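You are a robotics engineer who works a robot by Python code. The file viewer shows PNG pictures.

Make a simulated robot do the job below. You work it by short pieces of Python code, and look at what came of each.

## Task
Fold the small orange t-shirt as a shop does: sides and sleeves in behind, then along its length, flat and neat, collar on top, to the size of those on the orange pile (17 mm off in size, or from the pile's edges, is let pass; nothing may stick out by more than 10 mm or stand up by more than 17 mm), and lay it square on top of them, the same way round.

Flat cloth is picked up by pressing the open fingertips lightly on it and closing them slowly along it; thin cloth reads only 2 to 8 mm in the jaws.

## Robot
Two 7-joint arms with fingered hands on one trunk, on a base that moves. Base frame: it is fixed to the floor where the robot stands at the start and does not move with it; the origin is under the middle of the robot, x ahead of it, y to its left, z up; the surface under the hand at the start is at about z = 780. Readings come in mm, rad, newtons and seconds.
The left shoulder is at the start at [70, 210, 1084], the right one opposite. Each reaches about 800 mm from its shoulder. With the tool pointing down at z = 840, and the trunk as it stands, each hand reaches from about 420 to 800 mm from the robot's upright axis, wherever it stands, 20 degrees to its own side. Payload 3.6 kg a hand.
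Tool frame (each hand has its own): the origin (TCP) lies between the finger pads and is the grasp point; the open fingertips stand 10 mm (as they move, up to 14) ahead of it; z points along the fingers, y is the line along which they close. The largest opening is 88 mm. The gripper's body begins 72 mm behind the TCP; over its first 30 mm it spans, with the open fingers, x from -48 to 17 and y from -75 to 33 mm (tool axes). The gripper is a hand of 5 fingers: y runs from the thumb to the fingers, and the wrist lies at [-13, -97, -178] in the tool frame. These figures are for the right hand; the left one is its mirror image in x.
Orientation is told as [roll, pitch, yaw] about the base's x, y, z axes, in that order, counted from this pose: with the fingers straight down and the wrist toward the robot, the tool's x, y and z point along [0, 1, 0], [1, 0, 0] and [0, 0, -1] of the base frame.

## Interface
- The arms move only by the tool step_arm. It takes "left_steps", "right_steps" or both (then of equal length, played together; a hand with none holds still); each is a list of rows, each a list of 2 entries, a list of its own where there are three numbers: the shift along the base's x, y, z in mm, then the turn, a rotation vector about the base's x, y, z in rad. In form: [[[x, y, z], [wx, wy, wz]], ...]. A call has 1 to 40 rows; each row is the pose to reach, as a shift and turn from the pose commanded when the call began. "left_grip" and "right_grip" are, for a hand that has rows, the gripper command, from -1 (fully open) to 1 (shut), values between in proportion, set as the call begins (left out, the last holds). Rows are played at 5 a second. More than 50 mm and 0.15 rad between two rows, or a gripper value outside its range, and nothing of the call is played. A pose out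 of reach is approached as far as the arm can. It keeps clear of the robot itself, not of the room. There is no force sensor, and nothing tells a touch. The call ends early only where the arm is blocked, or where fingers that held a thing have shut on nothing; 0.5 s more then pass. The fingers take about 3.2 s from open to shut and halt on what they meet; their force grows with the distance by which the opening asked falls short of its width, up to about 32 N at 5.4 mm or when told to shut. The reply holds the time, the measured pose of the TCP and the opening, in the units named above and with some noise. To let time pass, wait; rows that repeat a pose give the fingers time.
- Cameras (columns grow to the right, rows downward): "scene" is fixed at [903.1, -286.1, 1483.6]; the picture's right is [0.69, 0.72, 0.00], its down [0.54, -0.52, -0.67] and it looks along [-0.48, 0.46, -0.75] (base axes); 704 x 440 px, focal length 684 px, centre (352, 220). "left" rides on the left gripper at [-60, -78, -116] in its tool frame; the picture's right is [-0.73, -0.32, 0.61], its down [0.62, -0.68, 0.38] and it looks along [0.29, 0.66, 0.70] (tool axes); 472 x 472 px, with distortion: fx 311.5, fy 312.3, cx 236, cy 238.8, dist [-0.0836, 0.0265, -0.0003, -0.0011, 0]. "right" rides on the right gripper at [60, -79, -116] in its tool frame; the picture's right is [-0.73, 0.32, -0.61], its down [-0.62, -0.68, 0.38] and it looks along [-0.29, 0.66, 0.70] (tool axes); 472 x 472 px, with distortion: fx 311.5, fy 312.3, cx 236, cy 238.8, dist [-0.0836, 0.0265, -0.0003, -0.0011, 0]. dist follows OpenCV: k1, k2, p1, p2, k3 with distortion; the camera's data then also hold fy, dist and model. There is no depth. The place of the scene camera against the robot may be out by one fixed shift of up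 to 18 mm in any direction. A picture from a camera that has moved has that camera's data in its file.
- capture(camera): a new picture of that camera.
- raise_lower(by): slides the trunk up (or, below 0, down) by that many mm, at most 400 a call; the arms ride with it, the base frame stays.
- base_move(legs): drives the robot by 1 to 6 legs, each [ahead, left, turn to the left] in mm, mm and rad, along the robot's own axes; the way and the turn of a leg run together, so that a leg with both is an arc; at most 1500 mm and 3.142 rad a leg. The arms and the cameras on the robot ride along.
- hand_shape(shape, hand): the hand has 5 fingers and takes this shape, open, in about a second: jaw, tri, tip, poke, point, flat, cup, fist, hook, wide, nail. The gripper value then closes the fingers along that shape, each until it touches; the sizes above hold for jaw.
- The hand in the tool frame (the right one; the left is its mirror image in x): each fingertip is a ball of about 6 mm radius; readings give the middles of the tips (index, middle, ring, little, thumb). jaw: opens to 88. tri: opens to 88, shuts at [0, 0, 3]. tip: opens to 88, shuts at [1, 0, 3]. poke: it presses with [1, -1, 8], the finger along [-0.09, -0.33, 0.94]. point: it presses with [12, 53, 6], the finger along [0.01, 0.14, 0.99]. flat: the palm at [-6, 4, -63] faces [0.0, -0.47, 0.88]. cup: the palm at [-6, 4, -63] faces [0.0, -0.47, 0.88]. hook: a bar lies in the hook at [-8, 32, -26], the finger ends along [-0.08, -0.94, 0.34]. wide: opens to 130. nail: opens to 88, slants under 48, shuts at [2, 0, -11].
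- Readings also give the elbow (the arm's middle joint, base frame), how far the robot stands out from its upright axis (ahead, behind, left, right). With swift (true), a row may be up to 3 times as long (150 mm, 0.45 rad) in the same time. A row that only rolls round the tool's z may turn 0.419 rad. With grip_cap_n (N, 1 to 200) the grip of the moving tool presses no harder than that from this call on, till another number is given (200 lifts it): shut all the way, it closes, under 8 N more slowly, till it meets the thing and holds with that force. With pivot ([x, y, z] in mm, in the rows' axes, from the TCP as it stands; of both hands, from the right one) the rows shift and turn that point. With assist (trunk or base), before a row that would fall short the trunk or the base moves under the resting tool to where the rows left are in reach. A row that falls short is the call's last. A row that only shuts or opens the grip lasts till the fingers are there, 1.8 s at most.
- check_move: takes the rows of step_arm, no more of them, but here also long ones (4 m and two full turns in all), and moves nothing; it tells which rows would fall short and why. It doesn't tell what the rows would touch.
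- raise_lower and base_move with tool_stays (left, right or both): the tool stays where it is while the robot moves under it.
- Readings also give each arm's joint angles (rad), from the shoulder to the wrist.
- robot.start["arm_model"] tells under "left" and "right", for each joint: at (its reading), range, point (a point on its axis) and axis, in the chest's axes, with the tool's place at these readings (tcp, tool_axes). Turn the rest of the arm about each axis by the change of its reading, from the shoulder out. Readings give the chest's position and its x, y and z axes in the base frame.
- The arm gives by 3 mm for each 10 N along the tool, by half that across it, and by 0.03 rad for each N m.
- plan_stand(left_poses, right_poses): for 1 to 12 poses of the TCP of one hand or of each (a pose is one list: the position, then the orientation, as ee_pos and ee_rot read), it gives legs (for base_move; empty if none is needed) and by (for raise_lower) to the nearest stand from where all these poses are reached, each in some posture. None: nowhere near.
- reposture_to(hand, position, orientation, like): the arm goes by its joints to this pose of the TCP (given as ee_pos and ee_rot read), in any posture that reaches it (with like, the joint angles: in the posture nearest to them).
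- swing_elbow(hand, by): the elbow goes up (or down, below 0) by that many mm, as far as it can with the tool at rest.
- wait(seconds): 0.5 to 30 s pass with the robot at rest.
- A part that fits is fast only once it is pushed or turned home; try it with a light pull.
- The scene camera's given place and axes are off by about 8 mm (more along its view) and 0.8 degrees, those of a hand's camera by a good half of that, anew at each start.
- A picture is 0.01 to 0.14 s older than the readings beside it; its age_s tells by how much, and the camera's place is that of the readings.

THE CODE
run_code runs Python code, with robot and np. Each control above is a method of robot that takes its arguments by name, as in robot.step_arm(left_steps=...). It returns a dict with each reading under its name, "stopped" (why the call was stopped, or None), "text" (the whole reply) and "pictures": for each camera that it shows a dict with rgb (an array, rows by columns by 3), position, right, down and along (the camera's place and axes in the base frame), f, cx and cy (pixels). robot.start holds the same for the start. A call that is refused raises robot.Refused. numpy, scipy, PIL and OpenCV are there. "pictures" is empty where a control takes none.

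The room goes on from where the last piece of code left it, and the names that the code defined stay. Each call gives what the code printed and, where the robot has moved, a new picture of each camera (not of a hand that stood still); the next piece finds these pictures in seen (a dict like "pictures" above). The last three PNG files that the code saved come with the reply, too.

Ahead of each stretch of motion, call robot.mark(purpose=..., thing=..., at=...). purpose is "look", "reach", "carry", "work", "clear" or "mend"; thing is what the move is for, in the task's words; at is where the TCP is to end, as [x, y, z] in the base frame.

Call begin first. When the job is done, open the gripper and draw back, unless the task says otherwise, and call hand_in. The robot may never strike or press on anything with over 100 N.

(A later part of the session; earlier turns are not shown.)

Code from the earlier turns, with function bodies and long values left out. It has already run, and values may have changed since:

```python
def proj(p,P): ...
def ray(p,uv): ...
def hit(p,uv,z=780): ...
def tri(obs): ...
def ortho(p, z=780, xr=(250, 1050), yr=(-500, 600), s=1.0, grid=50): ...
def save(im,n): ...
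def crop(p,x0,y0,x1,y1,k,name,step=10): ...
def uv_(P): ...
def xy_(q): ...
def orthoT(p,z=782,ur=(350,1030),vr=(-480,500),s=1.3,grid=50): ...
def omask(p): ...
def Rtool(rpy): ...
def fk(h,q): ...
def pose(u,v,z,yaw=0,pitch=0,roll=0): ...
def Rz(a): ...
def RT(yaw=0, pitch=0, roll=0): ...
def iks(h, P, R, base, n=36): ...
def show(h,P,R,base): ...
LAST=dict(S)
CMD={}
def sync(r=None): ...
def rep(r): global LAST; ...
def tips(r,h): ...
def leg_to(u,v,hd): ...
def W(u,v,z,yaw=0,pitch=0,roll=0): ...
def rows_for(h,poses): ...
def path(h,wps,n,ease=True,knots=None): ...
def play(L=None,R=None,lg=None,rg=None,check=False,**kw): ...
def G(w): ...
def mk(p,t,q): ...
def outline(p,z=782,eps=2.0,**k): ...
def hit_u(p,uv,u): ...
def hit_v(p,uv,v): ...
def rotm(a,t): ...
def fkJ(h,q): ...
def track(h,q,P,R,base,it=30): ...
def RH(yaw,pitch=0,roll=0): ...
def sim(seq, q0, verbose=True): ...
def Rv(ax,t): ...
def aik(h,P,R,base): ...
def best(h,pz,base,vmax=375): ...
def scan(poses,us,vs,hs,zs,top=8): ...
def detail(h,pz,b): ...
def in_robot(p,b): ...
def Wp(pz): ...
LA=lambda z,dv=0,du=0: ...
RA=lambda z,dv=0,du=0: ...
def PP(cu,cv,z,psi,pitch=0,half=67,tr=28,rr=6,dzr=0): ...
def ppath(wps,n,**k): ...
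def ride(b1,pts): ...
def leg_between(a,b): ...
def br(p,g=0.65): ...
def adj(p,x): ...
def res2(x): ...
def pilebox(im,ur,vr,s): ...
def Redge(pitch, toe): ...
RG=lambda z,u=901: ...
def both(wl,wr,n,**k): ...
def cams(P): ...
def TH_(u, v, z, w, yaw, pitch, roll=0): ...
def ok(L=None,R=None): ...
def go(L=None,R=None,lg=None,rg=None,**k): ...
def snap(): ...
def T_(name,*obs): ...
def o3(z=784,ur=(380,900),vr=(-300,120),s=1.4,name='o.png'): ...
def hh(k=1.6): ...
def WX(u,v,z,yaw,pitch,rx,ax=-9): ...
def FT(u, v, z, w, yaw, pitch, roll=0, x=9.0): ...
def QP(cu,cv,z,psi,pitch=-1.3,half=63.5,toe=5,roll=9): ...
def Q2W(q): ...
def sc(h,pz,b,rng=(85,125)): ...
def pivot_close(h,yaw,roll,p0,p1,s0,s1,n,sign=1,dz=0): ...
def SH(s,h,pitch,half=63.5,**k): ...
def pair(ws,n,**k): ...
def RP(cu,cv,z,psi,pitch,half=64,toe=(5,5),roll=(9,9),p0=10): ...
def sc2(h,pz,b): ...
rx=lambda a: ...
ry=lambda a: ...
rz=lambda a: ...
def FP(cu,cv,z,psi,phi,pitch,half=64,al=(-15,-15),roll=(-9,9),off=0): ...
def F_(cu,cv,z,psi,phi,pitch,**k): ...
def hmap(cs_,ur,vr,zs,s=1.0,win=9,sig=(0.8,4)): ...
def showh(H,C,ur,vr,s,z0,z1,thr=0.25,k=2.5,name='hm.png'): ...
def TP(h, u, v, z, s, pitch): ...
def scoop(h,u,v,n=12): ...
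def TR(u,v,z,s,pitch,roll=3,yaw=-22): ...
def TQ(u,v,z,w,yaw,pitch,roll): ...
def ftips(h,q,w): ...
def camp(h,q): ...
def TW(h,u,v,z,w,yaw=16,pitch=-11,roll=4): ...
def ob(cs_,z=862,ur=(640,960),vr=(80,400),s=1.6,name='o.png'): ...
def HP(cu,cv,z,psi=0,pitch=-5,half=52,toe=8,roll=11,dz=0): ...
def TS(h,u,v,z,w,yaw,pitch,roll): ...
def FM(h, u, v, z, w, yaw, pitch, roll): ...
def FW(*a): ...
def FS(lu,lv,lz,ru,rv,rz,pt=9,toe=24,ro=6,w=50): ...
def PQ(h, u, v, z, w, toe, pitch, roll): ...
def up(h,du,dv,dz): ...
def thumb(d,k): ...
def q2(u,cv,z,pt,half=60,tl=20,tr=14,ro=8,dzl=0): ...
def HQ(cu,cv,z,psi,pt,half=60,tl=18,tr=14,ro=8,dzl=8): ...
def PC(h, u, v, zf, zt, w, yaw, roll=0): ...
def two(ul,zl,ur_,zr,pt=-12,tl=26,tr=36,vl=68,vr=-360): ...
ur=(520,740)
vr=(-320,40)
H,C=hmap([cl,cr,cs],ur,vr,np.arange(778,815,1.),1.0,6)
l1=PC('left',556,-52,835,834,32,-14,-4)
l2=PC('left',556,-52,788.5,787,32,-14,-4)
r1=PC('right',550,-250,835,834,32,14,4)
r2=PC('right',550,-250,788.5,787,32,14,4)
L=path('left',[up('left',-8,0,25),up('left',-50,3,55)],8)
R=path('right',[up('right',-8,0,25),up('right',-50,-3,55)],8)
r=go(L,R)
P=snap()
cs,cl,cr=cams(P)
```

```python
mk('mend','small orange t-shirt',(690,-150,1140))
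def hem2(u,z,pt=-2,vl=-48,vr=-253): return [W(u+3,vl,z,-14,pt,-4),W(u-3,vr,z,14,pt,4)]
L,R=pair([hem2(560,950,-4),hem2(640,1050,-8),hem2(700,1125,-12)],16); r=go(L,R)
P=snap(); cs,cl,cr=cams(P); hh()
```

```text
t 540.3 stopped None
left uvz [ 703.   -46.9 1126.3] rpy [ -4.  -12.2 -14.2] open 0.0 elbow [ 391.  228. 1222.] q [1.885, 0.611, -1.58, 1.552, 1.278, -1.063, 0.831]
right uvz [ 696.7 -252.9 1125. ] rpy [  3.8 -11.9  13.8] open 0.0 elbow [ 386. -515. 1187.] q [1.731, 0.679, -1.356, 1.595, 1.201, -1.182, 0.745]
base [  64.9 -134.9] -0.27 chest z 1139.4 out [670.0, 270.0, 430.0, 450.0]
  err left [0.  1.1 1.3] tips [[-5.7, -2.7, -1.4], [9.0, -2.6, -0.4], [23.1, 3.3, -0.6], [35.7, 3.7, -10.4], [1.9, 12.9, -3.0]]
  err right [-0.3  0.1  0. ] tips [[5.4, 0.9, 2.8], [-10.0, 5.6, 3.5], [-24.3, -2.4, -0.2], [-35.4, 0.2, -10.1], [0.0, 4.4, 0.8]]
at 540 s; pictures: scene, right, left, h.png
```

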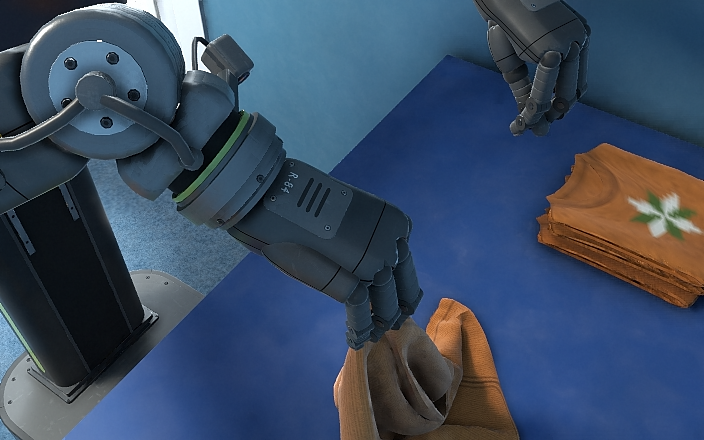

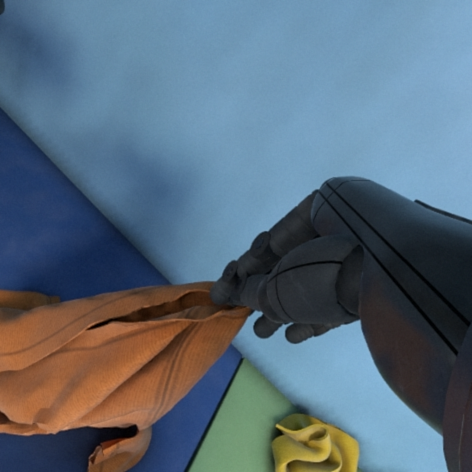

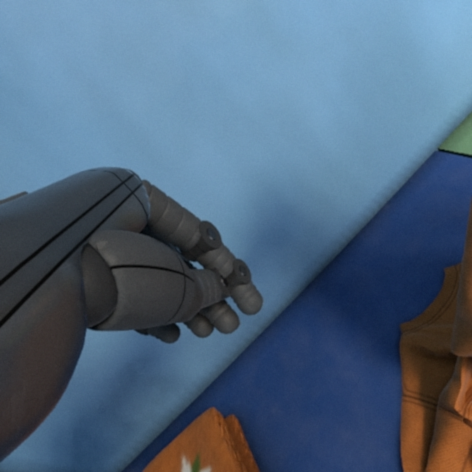

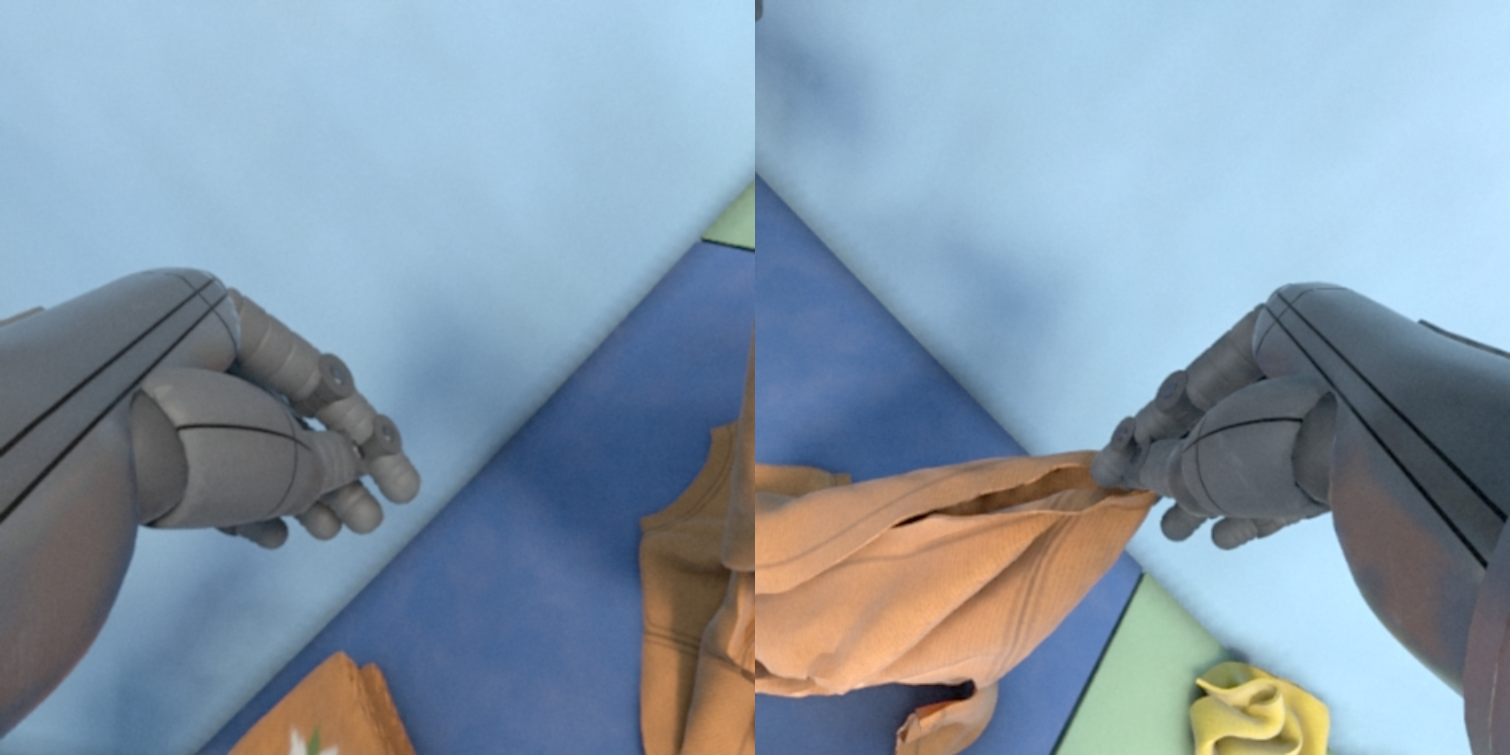

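```python
P=snap(); cs,cl,cr=cams(P)
from PIL import Image
Image.fromarray(br(cs)['rgb'] if isinstance(br(cs),dict) else cs['rgb']).save('s.png')
Image.fromarray(cl['rgb']).save('l.png')
Image.fromarray(cr['rgb']).save('r.png')
```

```text
at 541 s; pictures: s.png, l.png, r.png
```

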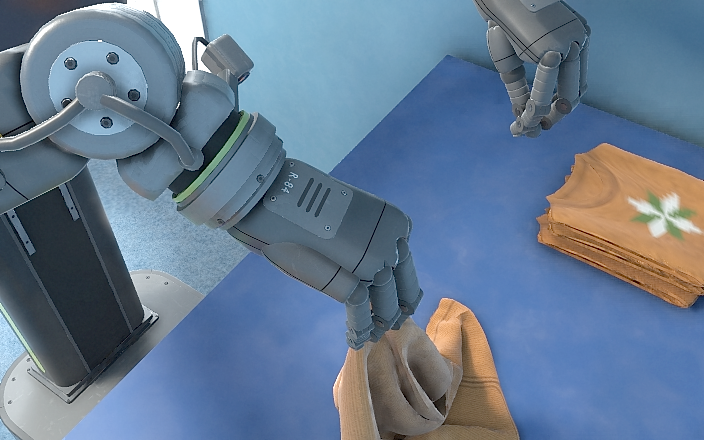

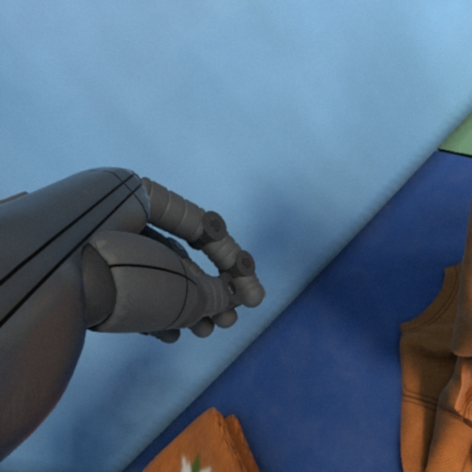

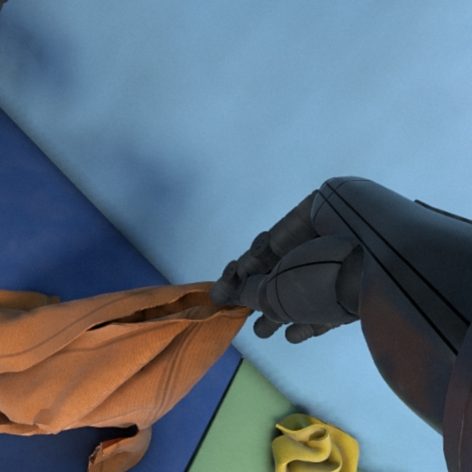

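```python
crop(br(cs),300,270,560,440,4,'a.png')
crop(br(cr),0,230,280,472,3,'b.png')
crop(br(cl),360,200,472,472,3,'c.png')
rep(LAST); print(tips(LAST,'right'))
```

```text
t 540.3 stopped None
left uvz [ 703.   -46.9 1126.3] rpy [ -4.  -12.2 -14.2] open 0.0 elbow [ 391.  228. 1222.] q [1.885, 0.611, -1.58, 1.552, 1.278, -1.063, 0.831]
right uvz [ 696.7 -252.9 1125. ] rpy [  3.8 -11.9  13.8] open 0.0 elbow [ 386. -515. 1187.] q [1.731, 0.679, -1.356, 1.595, 1.201, -1.182, 0.745]
base [  64.9 -134.9] -0.27 chest z 1139.4 out [670.0, 270.0, 430.0, 450.0]
[[ 696.72361838 -247.18433866 1122.80063441]
 [ 705.19415591 -260.87706207 1122.09400903]
 [ 700.51064032 -276.97576278 1123.13156242]
 [ 703.94989895 -288.20806305 1132.61770656]
 [ 701.03944479 -251.80700538 1125.12756258]]
at 541 s; pictures: a.png, b.png, c.png
```

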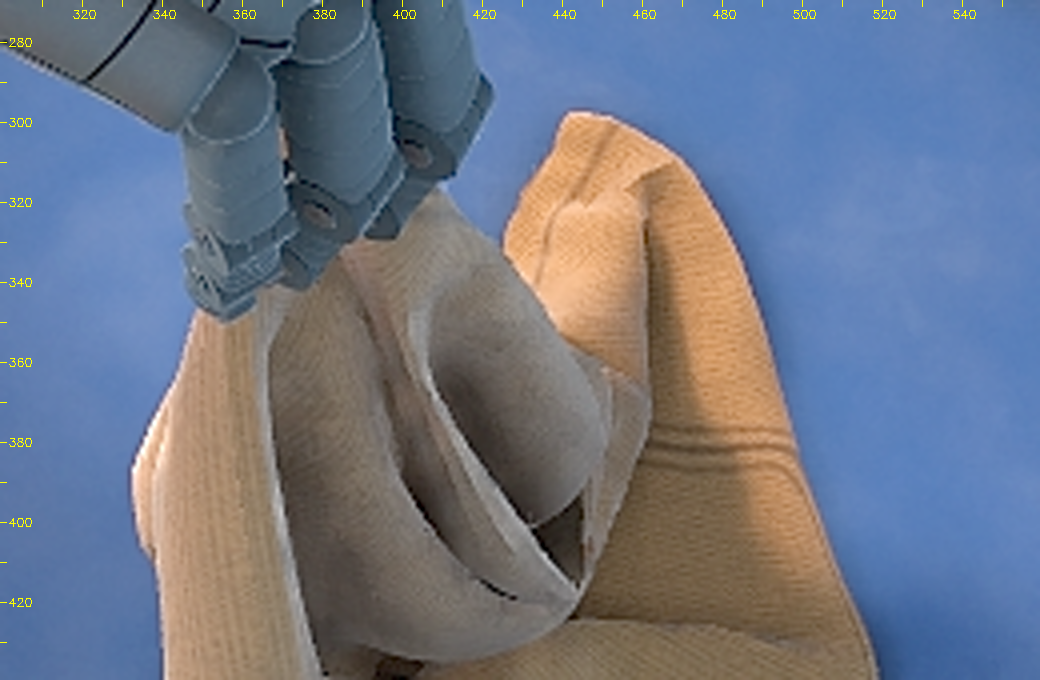

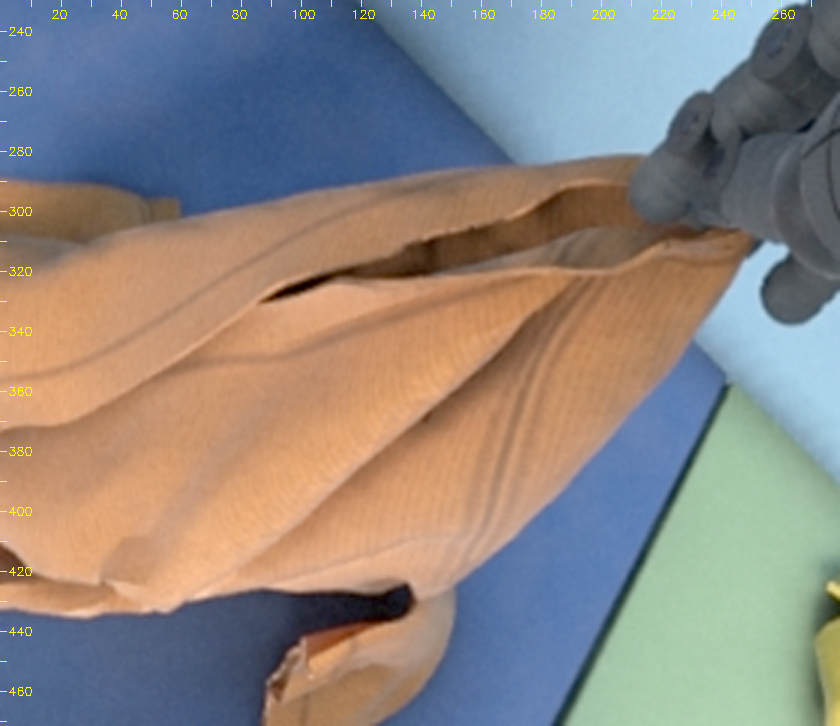

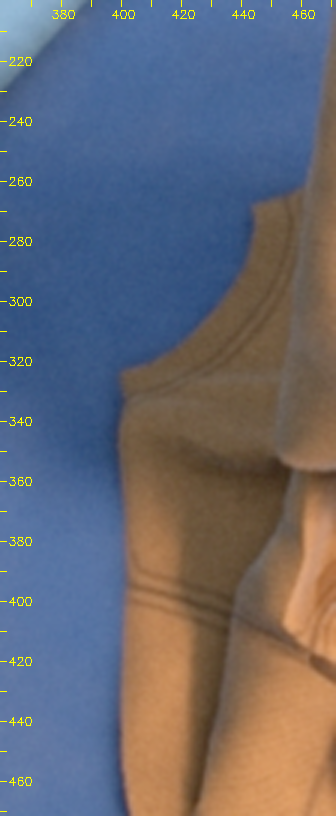

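```python
ob([cs,cl,cr],786,(560,900),(-440,140),1.0)
```

```text
at 541 s; pictures: o.png
```

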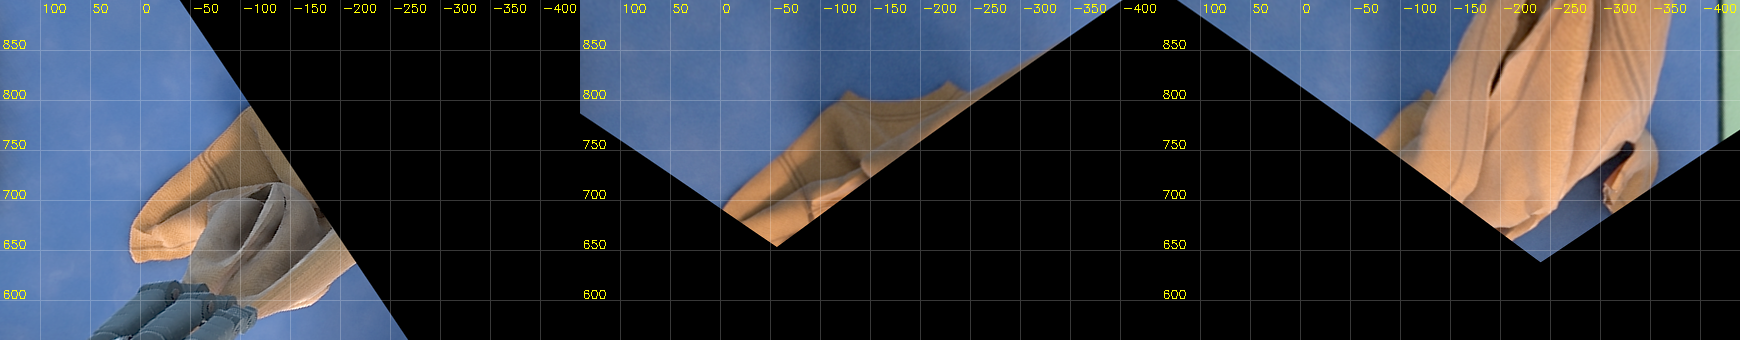

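```python
mk('mend','small orange t-shirt',(435,-265,850))
R=path('right',[W(570,-228,1040,14,-10,4),W(470,-238,925,14,-5,4),W(435,-265,850,14,-2,4)],16)
L=path('left',[W(590,0,1060,-14,-10,-4),W(490,20,960,-20,-5,-4)],16)
r=go(L,R,lg=G(60))
P=snap(); cs,cl,cr=cams(P); ob([cs,cl,cr],790,(360,900),(-440,140),1.0)
```

```text
right hand would fall short: row 13, 14, 15, 16 (row 13: joint 4 at its end (1 is at the shoulder); short by 21.0 mm and 0.017 rad; the last pose is in reach with the trunk moved by 50.0 mm; with assist the robot looks for a place from which the rows are in reach)
left fingertips at the last pose, as now bent (base frame): [[472.0, 117.0, 963.0], [475.0, 134.0, 960.0], [480.0, 147.0, 959.0], [482.0, 159.0, 968.0], [481.0, 123.0, 961.0]]
right fingertips at the last pose, as now bent (base frame): [[479.0, -160.0, 848.0], [490.0, -173.0, 846.0], [489.0, -188.0, 849.0], [496.0, -198.0, 858.0], [485.0, -164.0, 849.0]]
Traceback (most recent call last):
  File "code281", line 4, in <module>
    r=go(L,R,lg=G(60))
  File "code74", line 11, in go
    if not ok(L,R): raise RuntimeError('not in reach')
                    ^^^^^^^^^^^^^^^^^^^^^^^^^^^^^^^^^^
RuntimeError: not in reach
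at 541 s; pictures: scene
```

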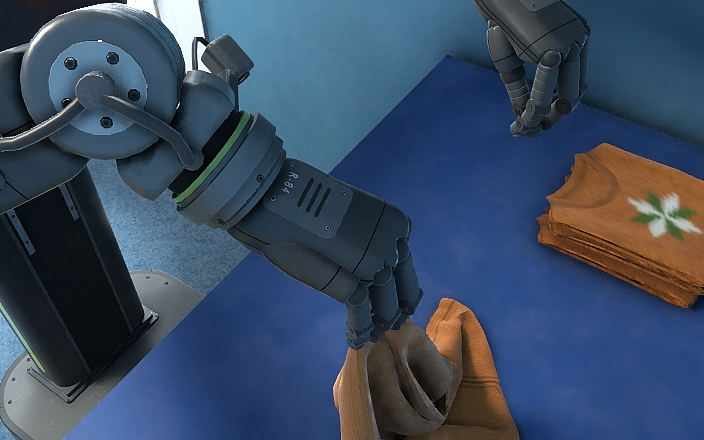

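```python
R=path('right',[W(570,-228,1040,14,-5,4),W(475,-240,920,14,6,4),W(440,-270,835,14,8,4)],16)
L=path('left',[W(590,0,1060,-14,-10,-4),W(500,20,960,-20,0,-4)],16)
if ok(L,R):
    mk('mend','small orange t-shirt',(440,-270,835))
    r=go(L,R,lg=G(60))
    P=snap(); cs,cl,cr=cams(P); ob([cs,cl,cr],790,(360,900),(-440,140),1.0)
```

```text
t 545.9 stopped None
left uvz [499.4  20.4 960.9] rpy [ -4.1  -0.1 -20.1] open 58.0 elbow [ 291.  342. 1161.] q [1.742, 1.133, -1.768, 2.37, 1.073, -1.058, 1.063]
right uvz [ 439.7 -269.3  835.5] rpy [ 3.6  7.8 13.9] open 0.0 elbow [ 323. -586. 1106.] q [1.442, 0.99, -1.922, 2.414, 0.66, -1.148, 1.436]
base [  64.9 -134.9] -0.27 chest z 1140.4 out [500.0, 270.0, 540.0, 520.0]
  err left [-0.6  0.4  0.9] tips [[-4.5, 35.6, 2.9], [10.4, 35.7, 3.0], [23.3, 36.4, 0.2], [36.2, 37.6, -11.6], [-0.7, -36.9, 2.2]]
  err right [-0.3  0.7  0.5] tips [[5.4, 0.9, 2.8], [-10.0, 5.6, 3.5], [-24.3, -2.4, -0.2], [-35.4, 0.2, -10.1], [-0.3, 6.7, 0.2]]
at 546 s; pictures: scene, right, left, o.png
```

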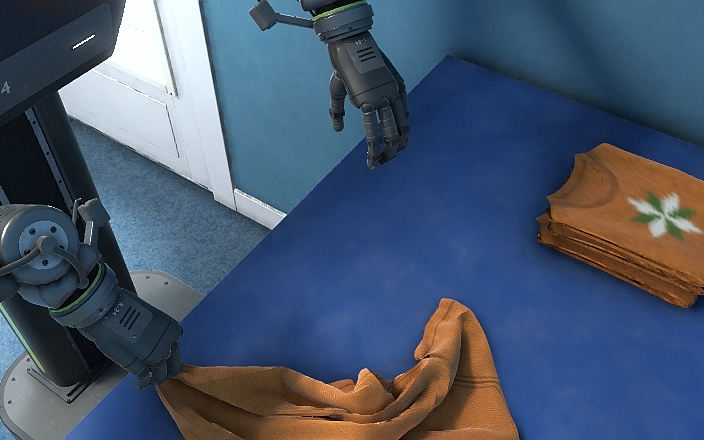

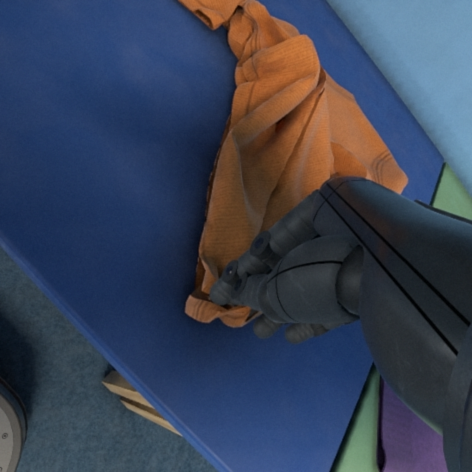

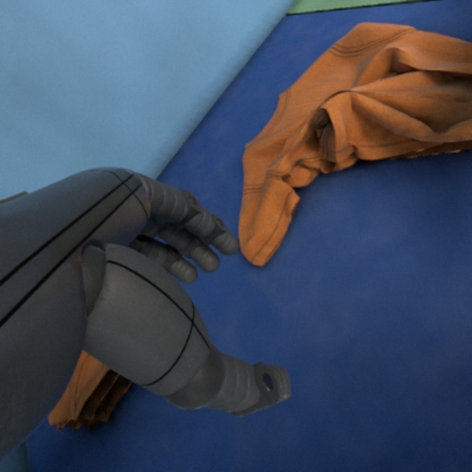

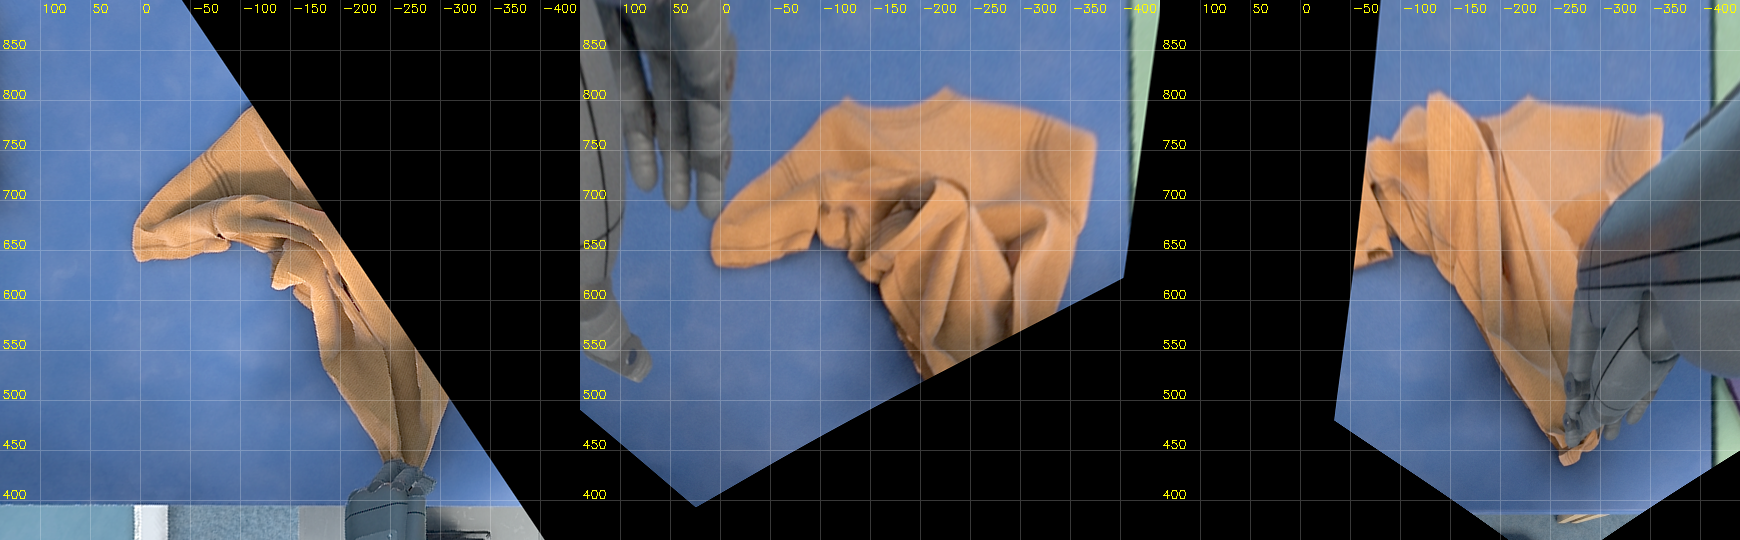

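```python
crop(br(cs),230,330,480,440,5,'a.png')
crop(br(cl),270,40,472,210,5,'b.png')
crop(br(cr),170,0,370,240,4,'c.png')
```

```text
at 546 s; pictures: a.png, b.png, c.png
```

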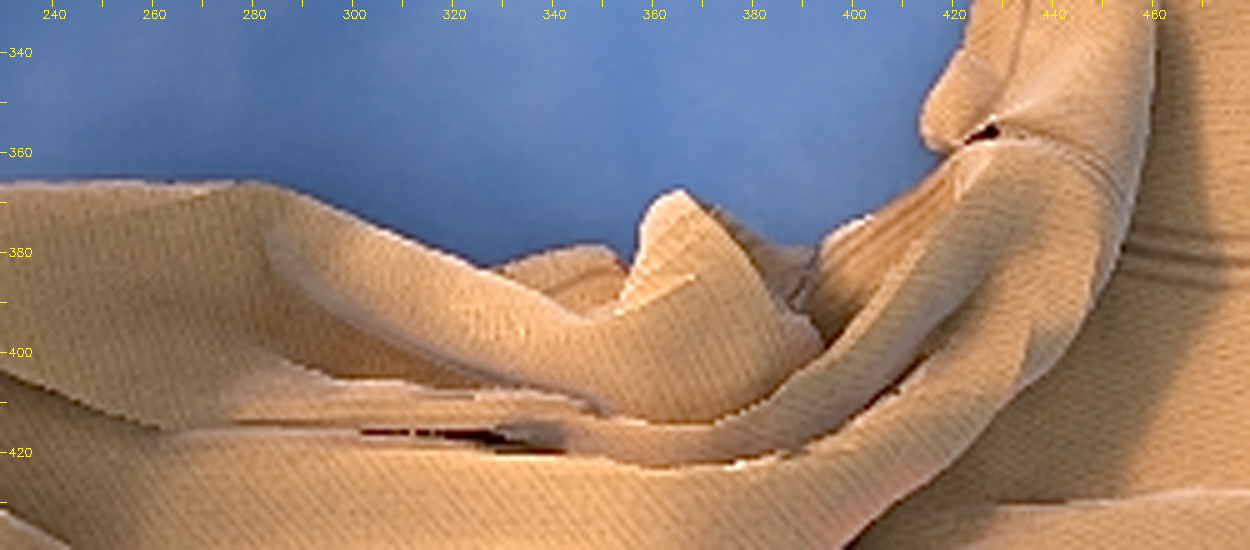

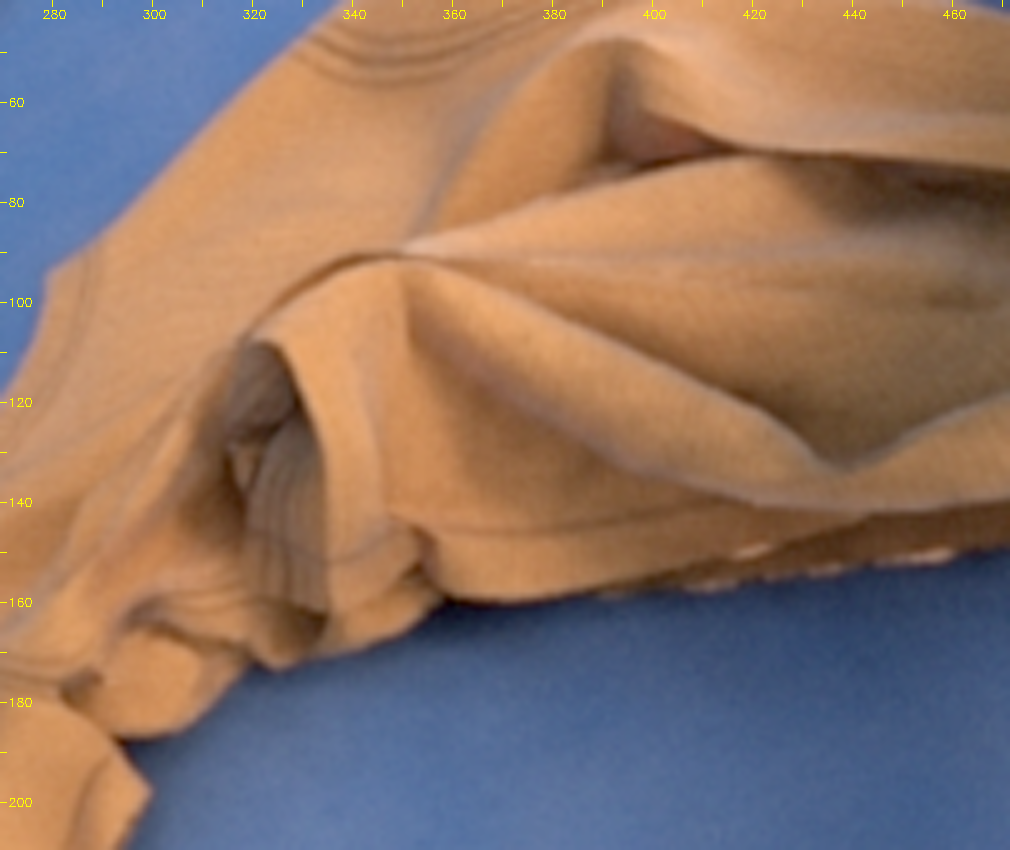

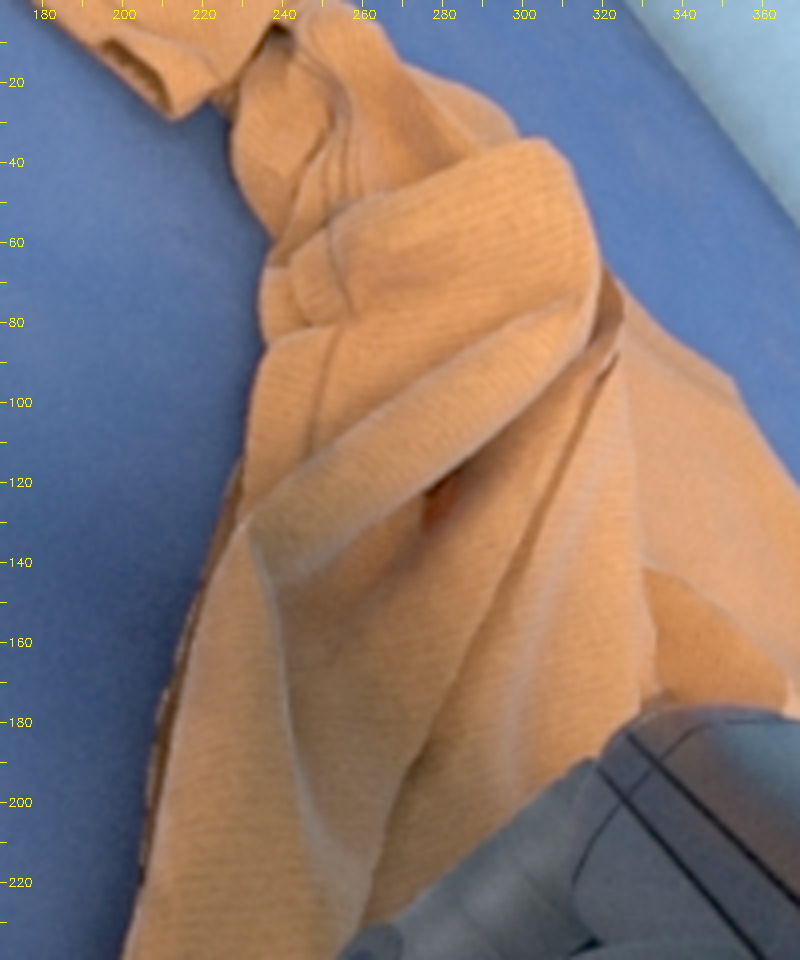

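```python
T_('pleat at stitch',(cl,(353,146)),(cr,(254,80)))
T_('hem edge pleat',(cl,(357,160)),(cr,(236,86)))
T_('loop stitch',(cl,(335,152)),(cr,(252,55)))
T_('loop hem',(cl,(335,166)),(cr,(241,66)))
T_('heap top',(cl,(321,107)),(cr,(303,35)),(cs,(366,368)))
T_('heap top2',(cl,(350,90)),(cr,(316,73)))
T_('ridge',(cl,(437,135)),(cr,(232,130)),(cs,(283,367)))
for p in [(325,173),(357,160),(400,158),(460,151),(300,187),(299,198)]: print(p,uv_(hit(cl,np.array([p],float),784)).round(0))
for p in [(238,62),(234,80),(228,35),(230,115),(212,175)]: print(p,uv_(hit(cr,np.array([p],float),784)).round(0))
ob([cl,cr,cs],790,(540,740),(-260,-40),2.6)
```

```text
pleat at stitch [ 621.3 -162.2  805.4] [[0.3, 0.7], [0.9, -0.3]]
hem edge pleat [ 614.8 -154.5  791.7] [[0.6, 1.2], [1.5, -0.5]]
loop stitch [ 629.9 -144.3  814.2] [[0.2, 0.4], [0.5, -0.2]]
loop hem [ 635.4 -139.3  793.7] [[-0.2, -0.4], [-0.5, 0.1]]
heap top [ 638.2 -164.7  859.3] [[4.8, 0.6], [1.7, -4.8], [2.6, 1.4]]
heap top2 [ 633.7 -197.   848.7] [[0.6, 1.9], [2.5, -0.8]]
ridge [ 544.6 -192.7  813.5] [[-0.5, 0.5], [0.6, 0.2], [-0.4, -0.2]]
(325, 173) [[ 648. -131.  784.]]
(357, 160) [[ 622. -160.  784.]]
(400, 158) [[ 578. -177.  784.]]
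(460, 151) [[ 530. -203.  784.]]
(300, 187) [[ 667. -102.  784.]]
(299, 198) [[657. -89. 784.]]
(238, 62) [[ 652. -129.  784.]]
(234, 80) [[ 627. -145.  784.]]
(228, 35) [[669. -98. 784.]]
(230, 115) [[ 589. -173.  784.]]
(212, 175) [[ 527. -207.  784.]]
at 546 s; pictures: o.png
```

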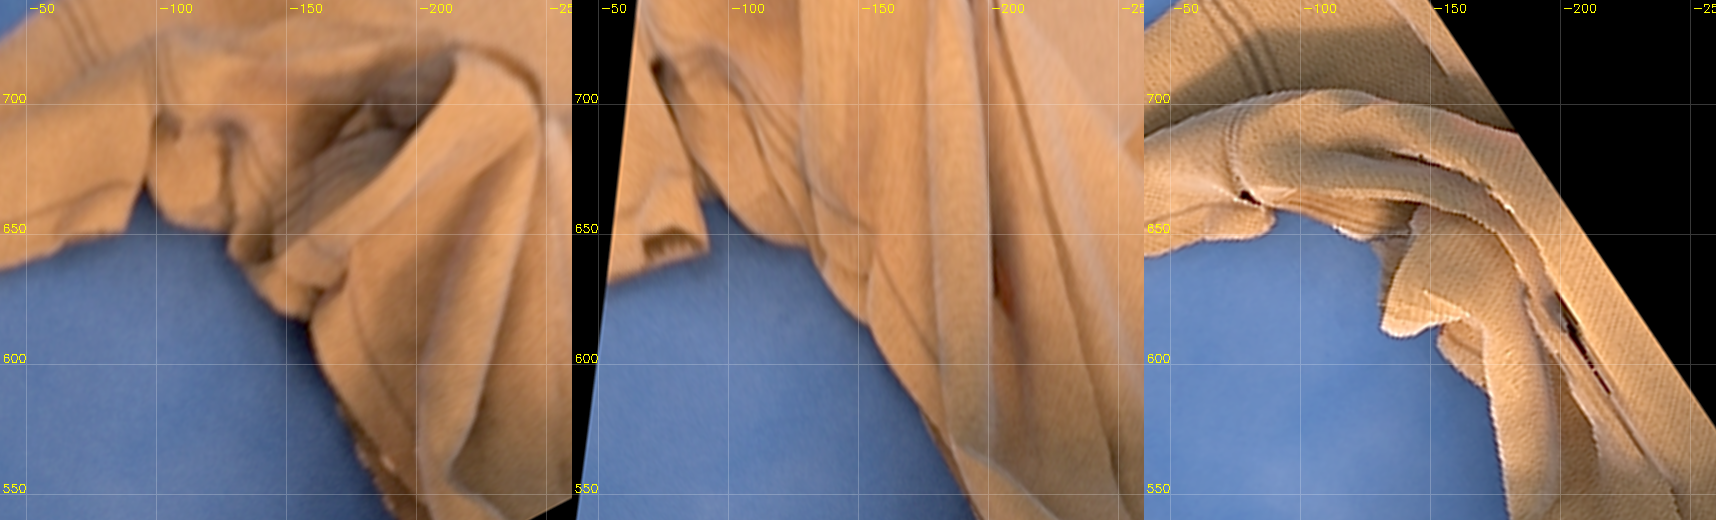

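```python
for p in [(400,398),(410,385),(420,372),(380,415),(392,385),(385,380),(375,380),(350,380),(395,398)]:
    print(p,[uv_(hit(cs,np.array([p],float),z)).round(0)[0][:2].tolist() for z in (790,810,830)])
for p in [(328,145),(322,130),(310,160),(305,140),(320,120)]:
    print('L',p,[uv_(hit(cl,np.array([p],float),z)).round(0)[0][:2].tolist() for z in (790,810,830)])
```

```text
(400, 398) [[666.0, -142.0], [670.0, -151.0], [675.0, -160.0]]
(410, 385) [[667.0, -122.0], [671.0, -132.0], [676.0, -142.0]]
(420, 372) [[668.0, -102.0], [672.0, -112.0], [677.0, -123.0]]
(380, 415) [[658.0, -171.0], [663.0, -179.0], [668.0, -188.0]]
(392, 385) [[650.0, -133.0], [655.0, -143.0], [660.0, -152.0]]
(385, 380) [[641.0, -132.0], [646.0, -142.0], [651.0, -151.0]]
(375, 380) [[631.0, -138.0], [637.0, -148.0], [642.0, -157.0]]
(350, 380) [[608.0, -154.0], [614.0, -163.0], [620.0, -172.0]]
(395, 398) [[661.0, -145.0], [666.0, -154.0], [671.0, -163.0]]
L (328, 145) [[666.0, -164.0], [649.0, -153.0], [631.0, -142.0]]
L (322, 130) [[690.0, -182.0], [671.0, -170.0], [652.0, -157.0]]
L (310, 160) [[675.0, -137.0], [657.0, -128.0], [639.0, -118.0]]
L (305, 140) [[704.0, -162.0], [684.0, -150.0], [664.0, -139.0]]
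L (320, 120) [[704.0, -196.0], [684.0, -182.0], [664.0, -169.0]]
at 546 s; pictures: none, as the robot has not moved
```

```python
L=path('left',[W(590,-100,930,-10,0,-4),W(630,-153,880,-2,0,-4)],10)
if ok(L,None):
    mk('mend','left hem corner of the t-shirt',(632,-154,808))
    r=go(L,None,lg=G(42))
    P=snap(); cs,cl,cr=cams(P); print(tips(r,'left').round(0)); hh()
```

```text
t 549.1 stopped None
left uvz [ 629.7 -152.5  880.1] rpy [-3.8  0.2 -1.9] open 41.0 elbow [ 435.  146. 1118.] q [1.515, 0.323, -1.754, 1.639, 0.85, -1.196, 1.511]
right uvz [ 439.7 -270.1  835.3] rpy [ 3.7  7.9 13.9] open 0.0 elbow [ 323. -586. 1105.] q [1.443, 0.991, -1.922, 2.417, 0.661, -1.15, 1.438]
base [  64.9 -134.9] -0.27 chest z 1139.7 out [620.0, 270.0, 340.0, 520.0]
  err left [-0.3  0.5  0.1] tips [[-5.4, 26.5, 4.7], [10.5, 27.1, 4.6], [22.8, 27.5, -0.1], [35.8, 28.5, -10.4], [-0.2, -27.3, 3.7]]
  err right [-0.3 -0.1  0.3] tips [[5.4, 0.9, 2.8], [-10.0, 5.6, 3.5], [-24.3, -2.4, -0.2], [-35.4, 0.2, -10.1], [-0.3, 6.7, 0.2]]
[[ 656. -159.  876.]
 [ 657. -143.  875.]
 [ 658. -131.  879.]
 [ 659. -117.  888.]
 [ 602. -152.  877.]]
at 549 s; pictures: scene, left, h.png
```

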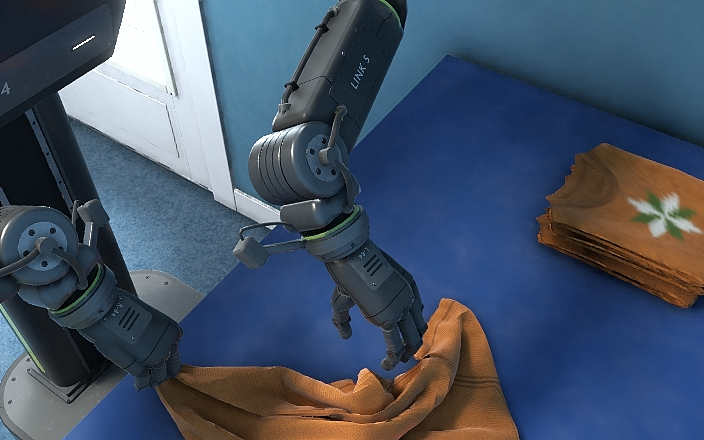

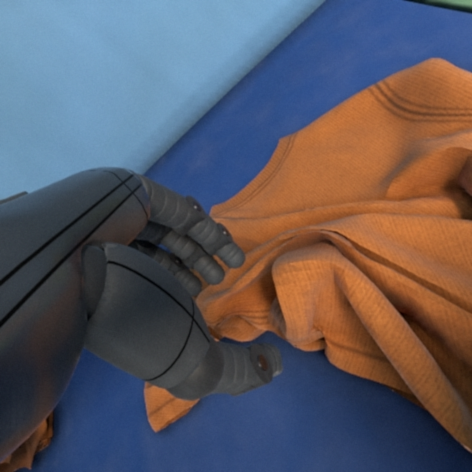

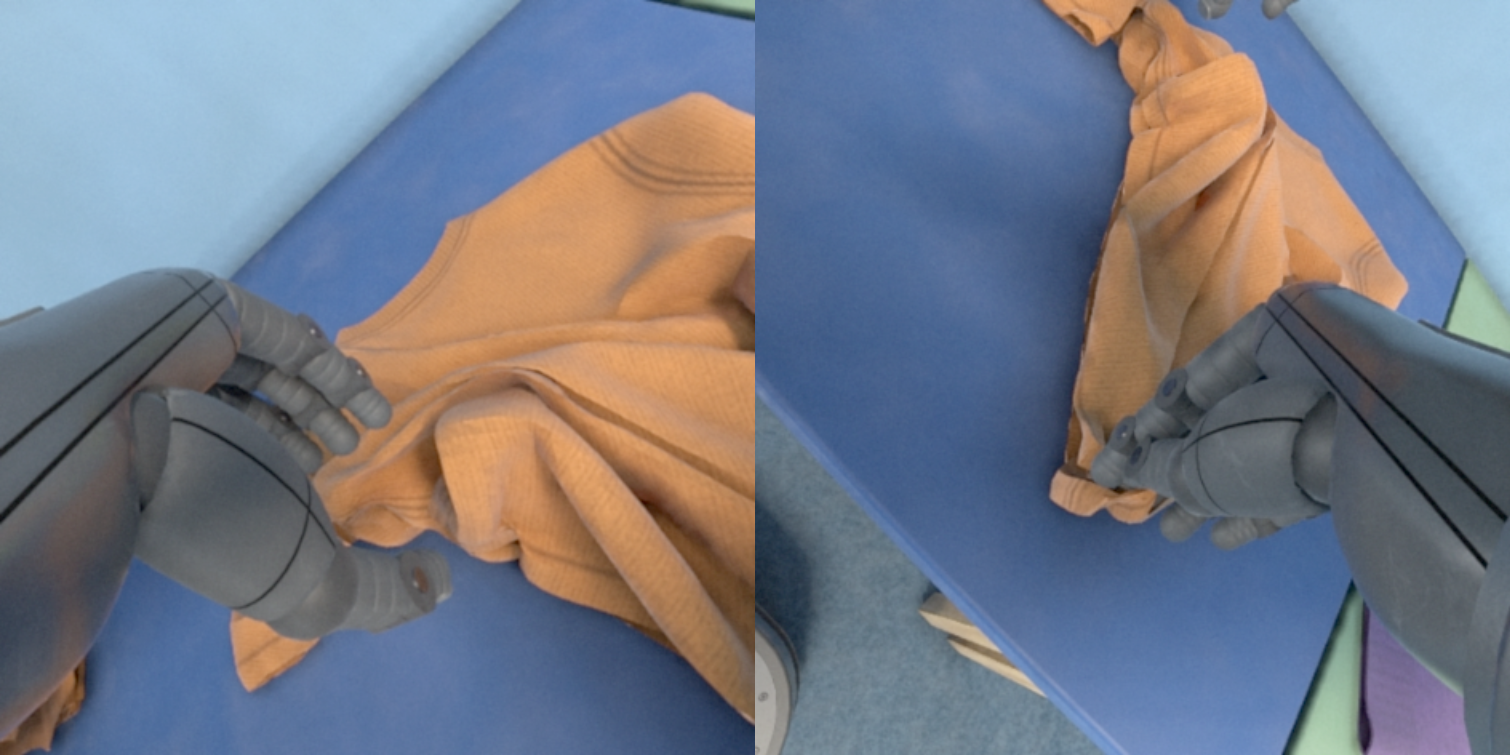

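```python
r=go(path('left',[W(631,-151,808,-2,0,-4)],6),None)
r=go([CMD['left']]*9,None,lg=1)
r=go(path('left',[W(610,-130,870,-2,0,-4)],6),None)
P=snap(); cs,cl,cr=cams(P); hh()
```

```text
t 550.7 stopped None
left uvz [ 630.8 -150.6  808.3] rpy [-3.8  0.2 -1.9] open 41.0 elbow [ 431.  136. 1078.] q [1.388, 0.291, -1.82, 1.541, 0.717, -1.096, 1.559]
right uvz [ 439.8 -270.1  835.3] rpy [ 3.7  7.9 13.9] open 0.0 elbow [ 323. -586. 1106.] q [1.442, 0.991, -1.922, 2.416, 0.66, -1.15, 1.438]
base [  64.9 -134.9] -0.27 chest z 1139.9 out [620.0, 270.0, 340.0, 520.0]
  err left [-0.2  0.4  0.3] tips [[-5.4, 26.5, 4.7], [10.5, 27.1, 4.6], [22.8, 27.5, -0.1], [35.8, 28.5, -10.4], [-0.2, -27.3, 3.7]]
  err right [-0.2 -0.1  0.3] tips [[5.4, 0.9, 2.8], [-10.0, 5.6, 3.5], [-24.3, -2.4, -0.2], [-35.4, 0.2, -10.1], [-0.3, 6.7, 0.2]]
t 554.4 stopped None
left uvz [ 630.7 -150.6  808.3] rpy [-3.8  0.2 -1.9] open 0.0 elbow [ 431.  136. 1078.] q [1.388, 0.291, -1.82, 1.543, 0.717, -1.096, 1.559]
right uvz [ 439.7 -270.1  835.3] rpy [ 3.7  7.9 13.9] open 0.0 elbow [ 323. -586. 1106.] q [1.442, 0.991, -1.922, 2.416, 0.66, -1.15, 1.438]
base [  64.9 -134.9] -0.27 chest z 1139.9 out [600.0, 270.0, 340.0, 520.0]
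  err left [-0.3  0.4  0.3] tips [[-5.8, 1.0, 3.3], [9.8, -0.2, 4.1], [22.8, -0.8, -0.3], [35.3, -0.5, -11.0], [-0.5, -8.1, 3.0]]
  err right [-0.3 -0.1  0.3] tips [[5.4, 0.9, 2.8], [-10.0, 5.6, 3.5], [-24.3, -2.4, -0.2], [-35.4, 0.2, -10.1], [-0.3, 6.7, 0.2]]
t 556.1 stopped None
left uvz [ 609.5 -128.7  870.2] rpy [-3.9  0.1 -1.9] open 0.0 elbow [ 426.  172. 1114.] q [1.499, 0.412, -1.777, 1.765, 0.798, -1.206, 1.56]
right uvz [ 439.7 -270.   835.3] rpy [ 3.7  7.9 13.9] open 0.0 elbow [ 323. -586. 1106.] q [1.44, 0.991, -1.922, 2.416, 0.658, -1.148, 1.438]
base [  64.9 -134.9] -0.27 chest z 1140.6 out [580.0, 270.0, 370.0, 520.0]
  err left [-0.5  1.3  0.2] tips [[-5.8, 1.0, 3.3], [9.8, -0.2, 4.1], [22.8, -0.8, -0.3], [35.3, -0.5, -11.0], [-0.5, -8.1, 3.0]]
  err right [-0.3  0.   0.3] tips [[5.4, 0.9, 2.8], [-10.0, 5.6, 3.5], [-24.3, -2.4, -0.2], [-35.4, 0.2, -10.1], [-0.3, 6.7, 0.2]]
at 556 s; pictures: scene, left, h.png
```

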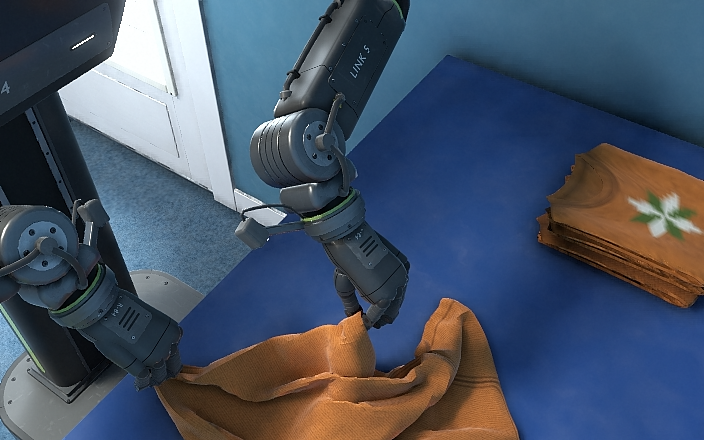

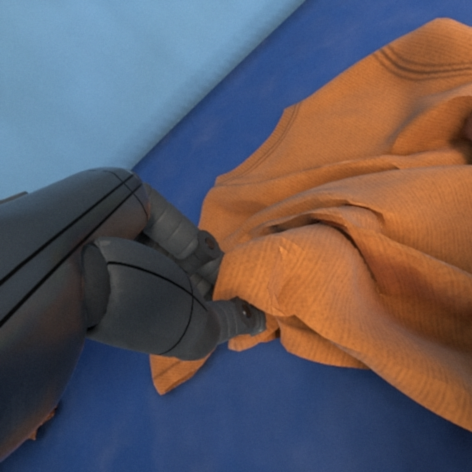

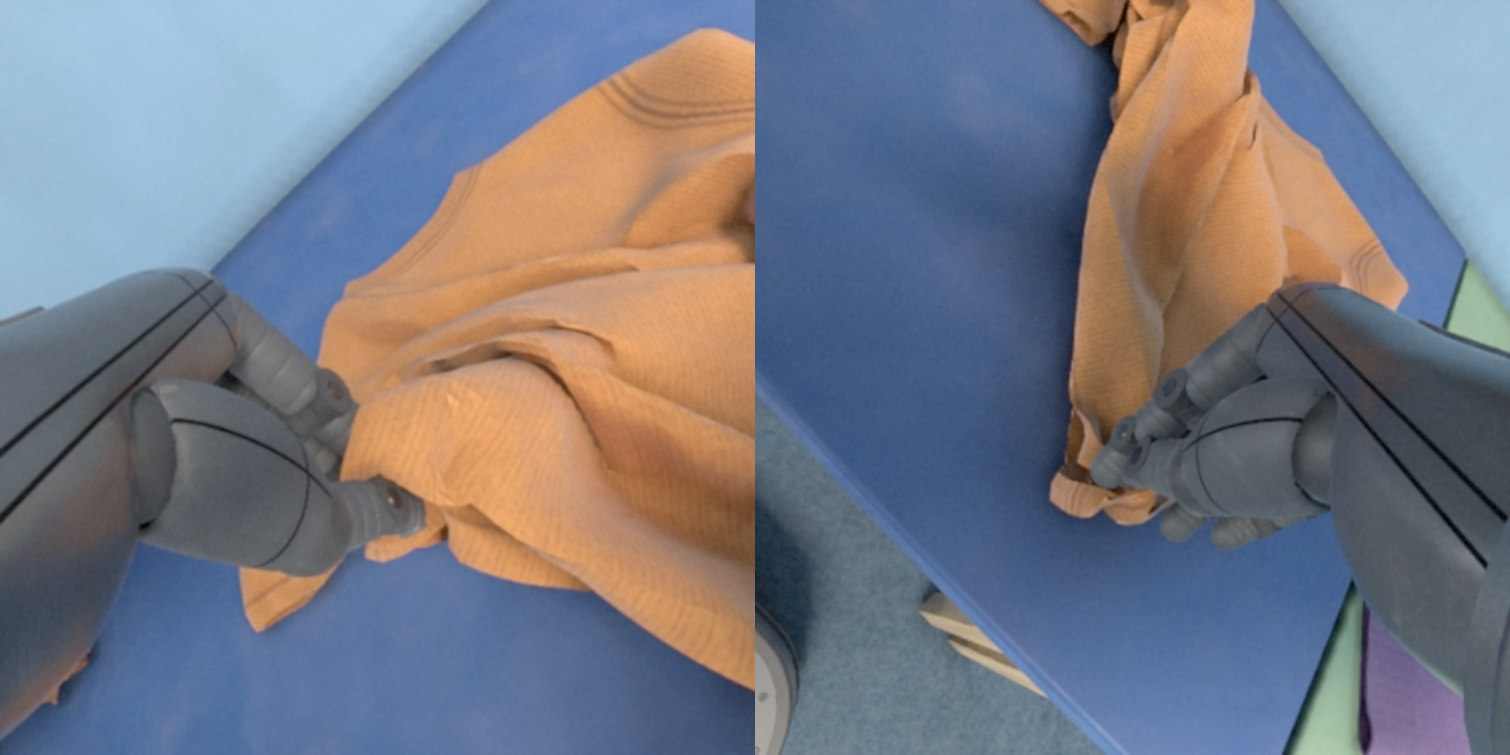

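```python
L=path('left',[W(560,-75,935,0,2,-4),W(490,-30,940,2,5,-4)],12)
R=path('right',[W(465,-268,890,14,7,4),W(490,-262,940,14,5,4)],12)
mk('mend','hem of the t-shirt',(490,-30,940))
r=go(L,R)
P=snap(); cs,cl,cr=cams(P); hh()
```

```text
t 559.0 stopped None
left uvz [489.7 -29.3 940.7] rpy [-3.9  4.8  1.8] open 0.0 elbow [ 365.  268. 1215.] q [1.937, 0.763, -2.018, 2.36, 1.028, -1.248, 1.78]
right uvz [ 489.7 -261.9  940.3] rpy [ 4.1  5.  13.8] open 0.0 elbow [ 328. -583. 1159.] q [1.695, 0.979, -1.765, 2.356, 1.04, -1.19, 1.285]
base [  64.9 -134.9] -0.27 chest z 1140.3 out [470.0, 270.0, 480.0, 520.0]
  err left [-0.3  0.7  0.7] tips [[-5.8, 1.0, 3.3], [9.8, -0.2, 4.1], [22.8, -0.8, -0.3], [35.3, -0.5, -11.0], [-0.5, -8.1, 3.0]]
  err right [-0.3  0.1  0.3] tips [[5.4, 0.9, 2.8], [-10.0, 5.6, 3.5], [-24.3, -2.4, -0.2], [-35.4, 0.2, -10.1], [-0.3, 6.7, 0.2]]
at 559 s; pictures: scene, right, left, h.png
```

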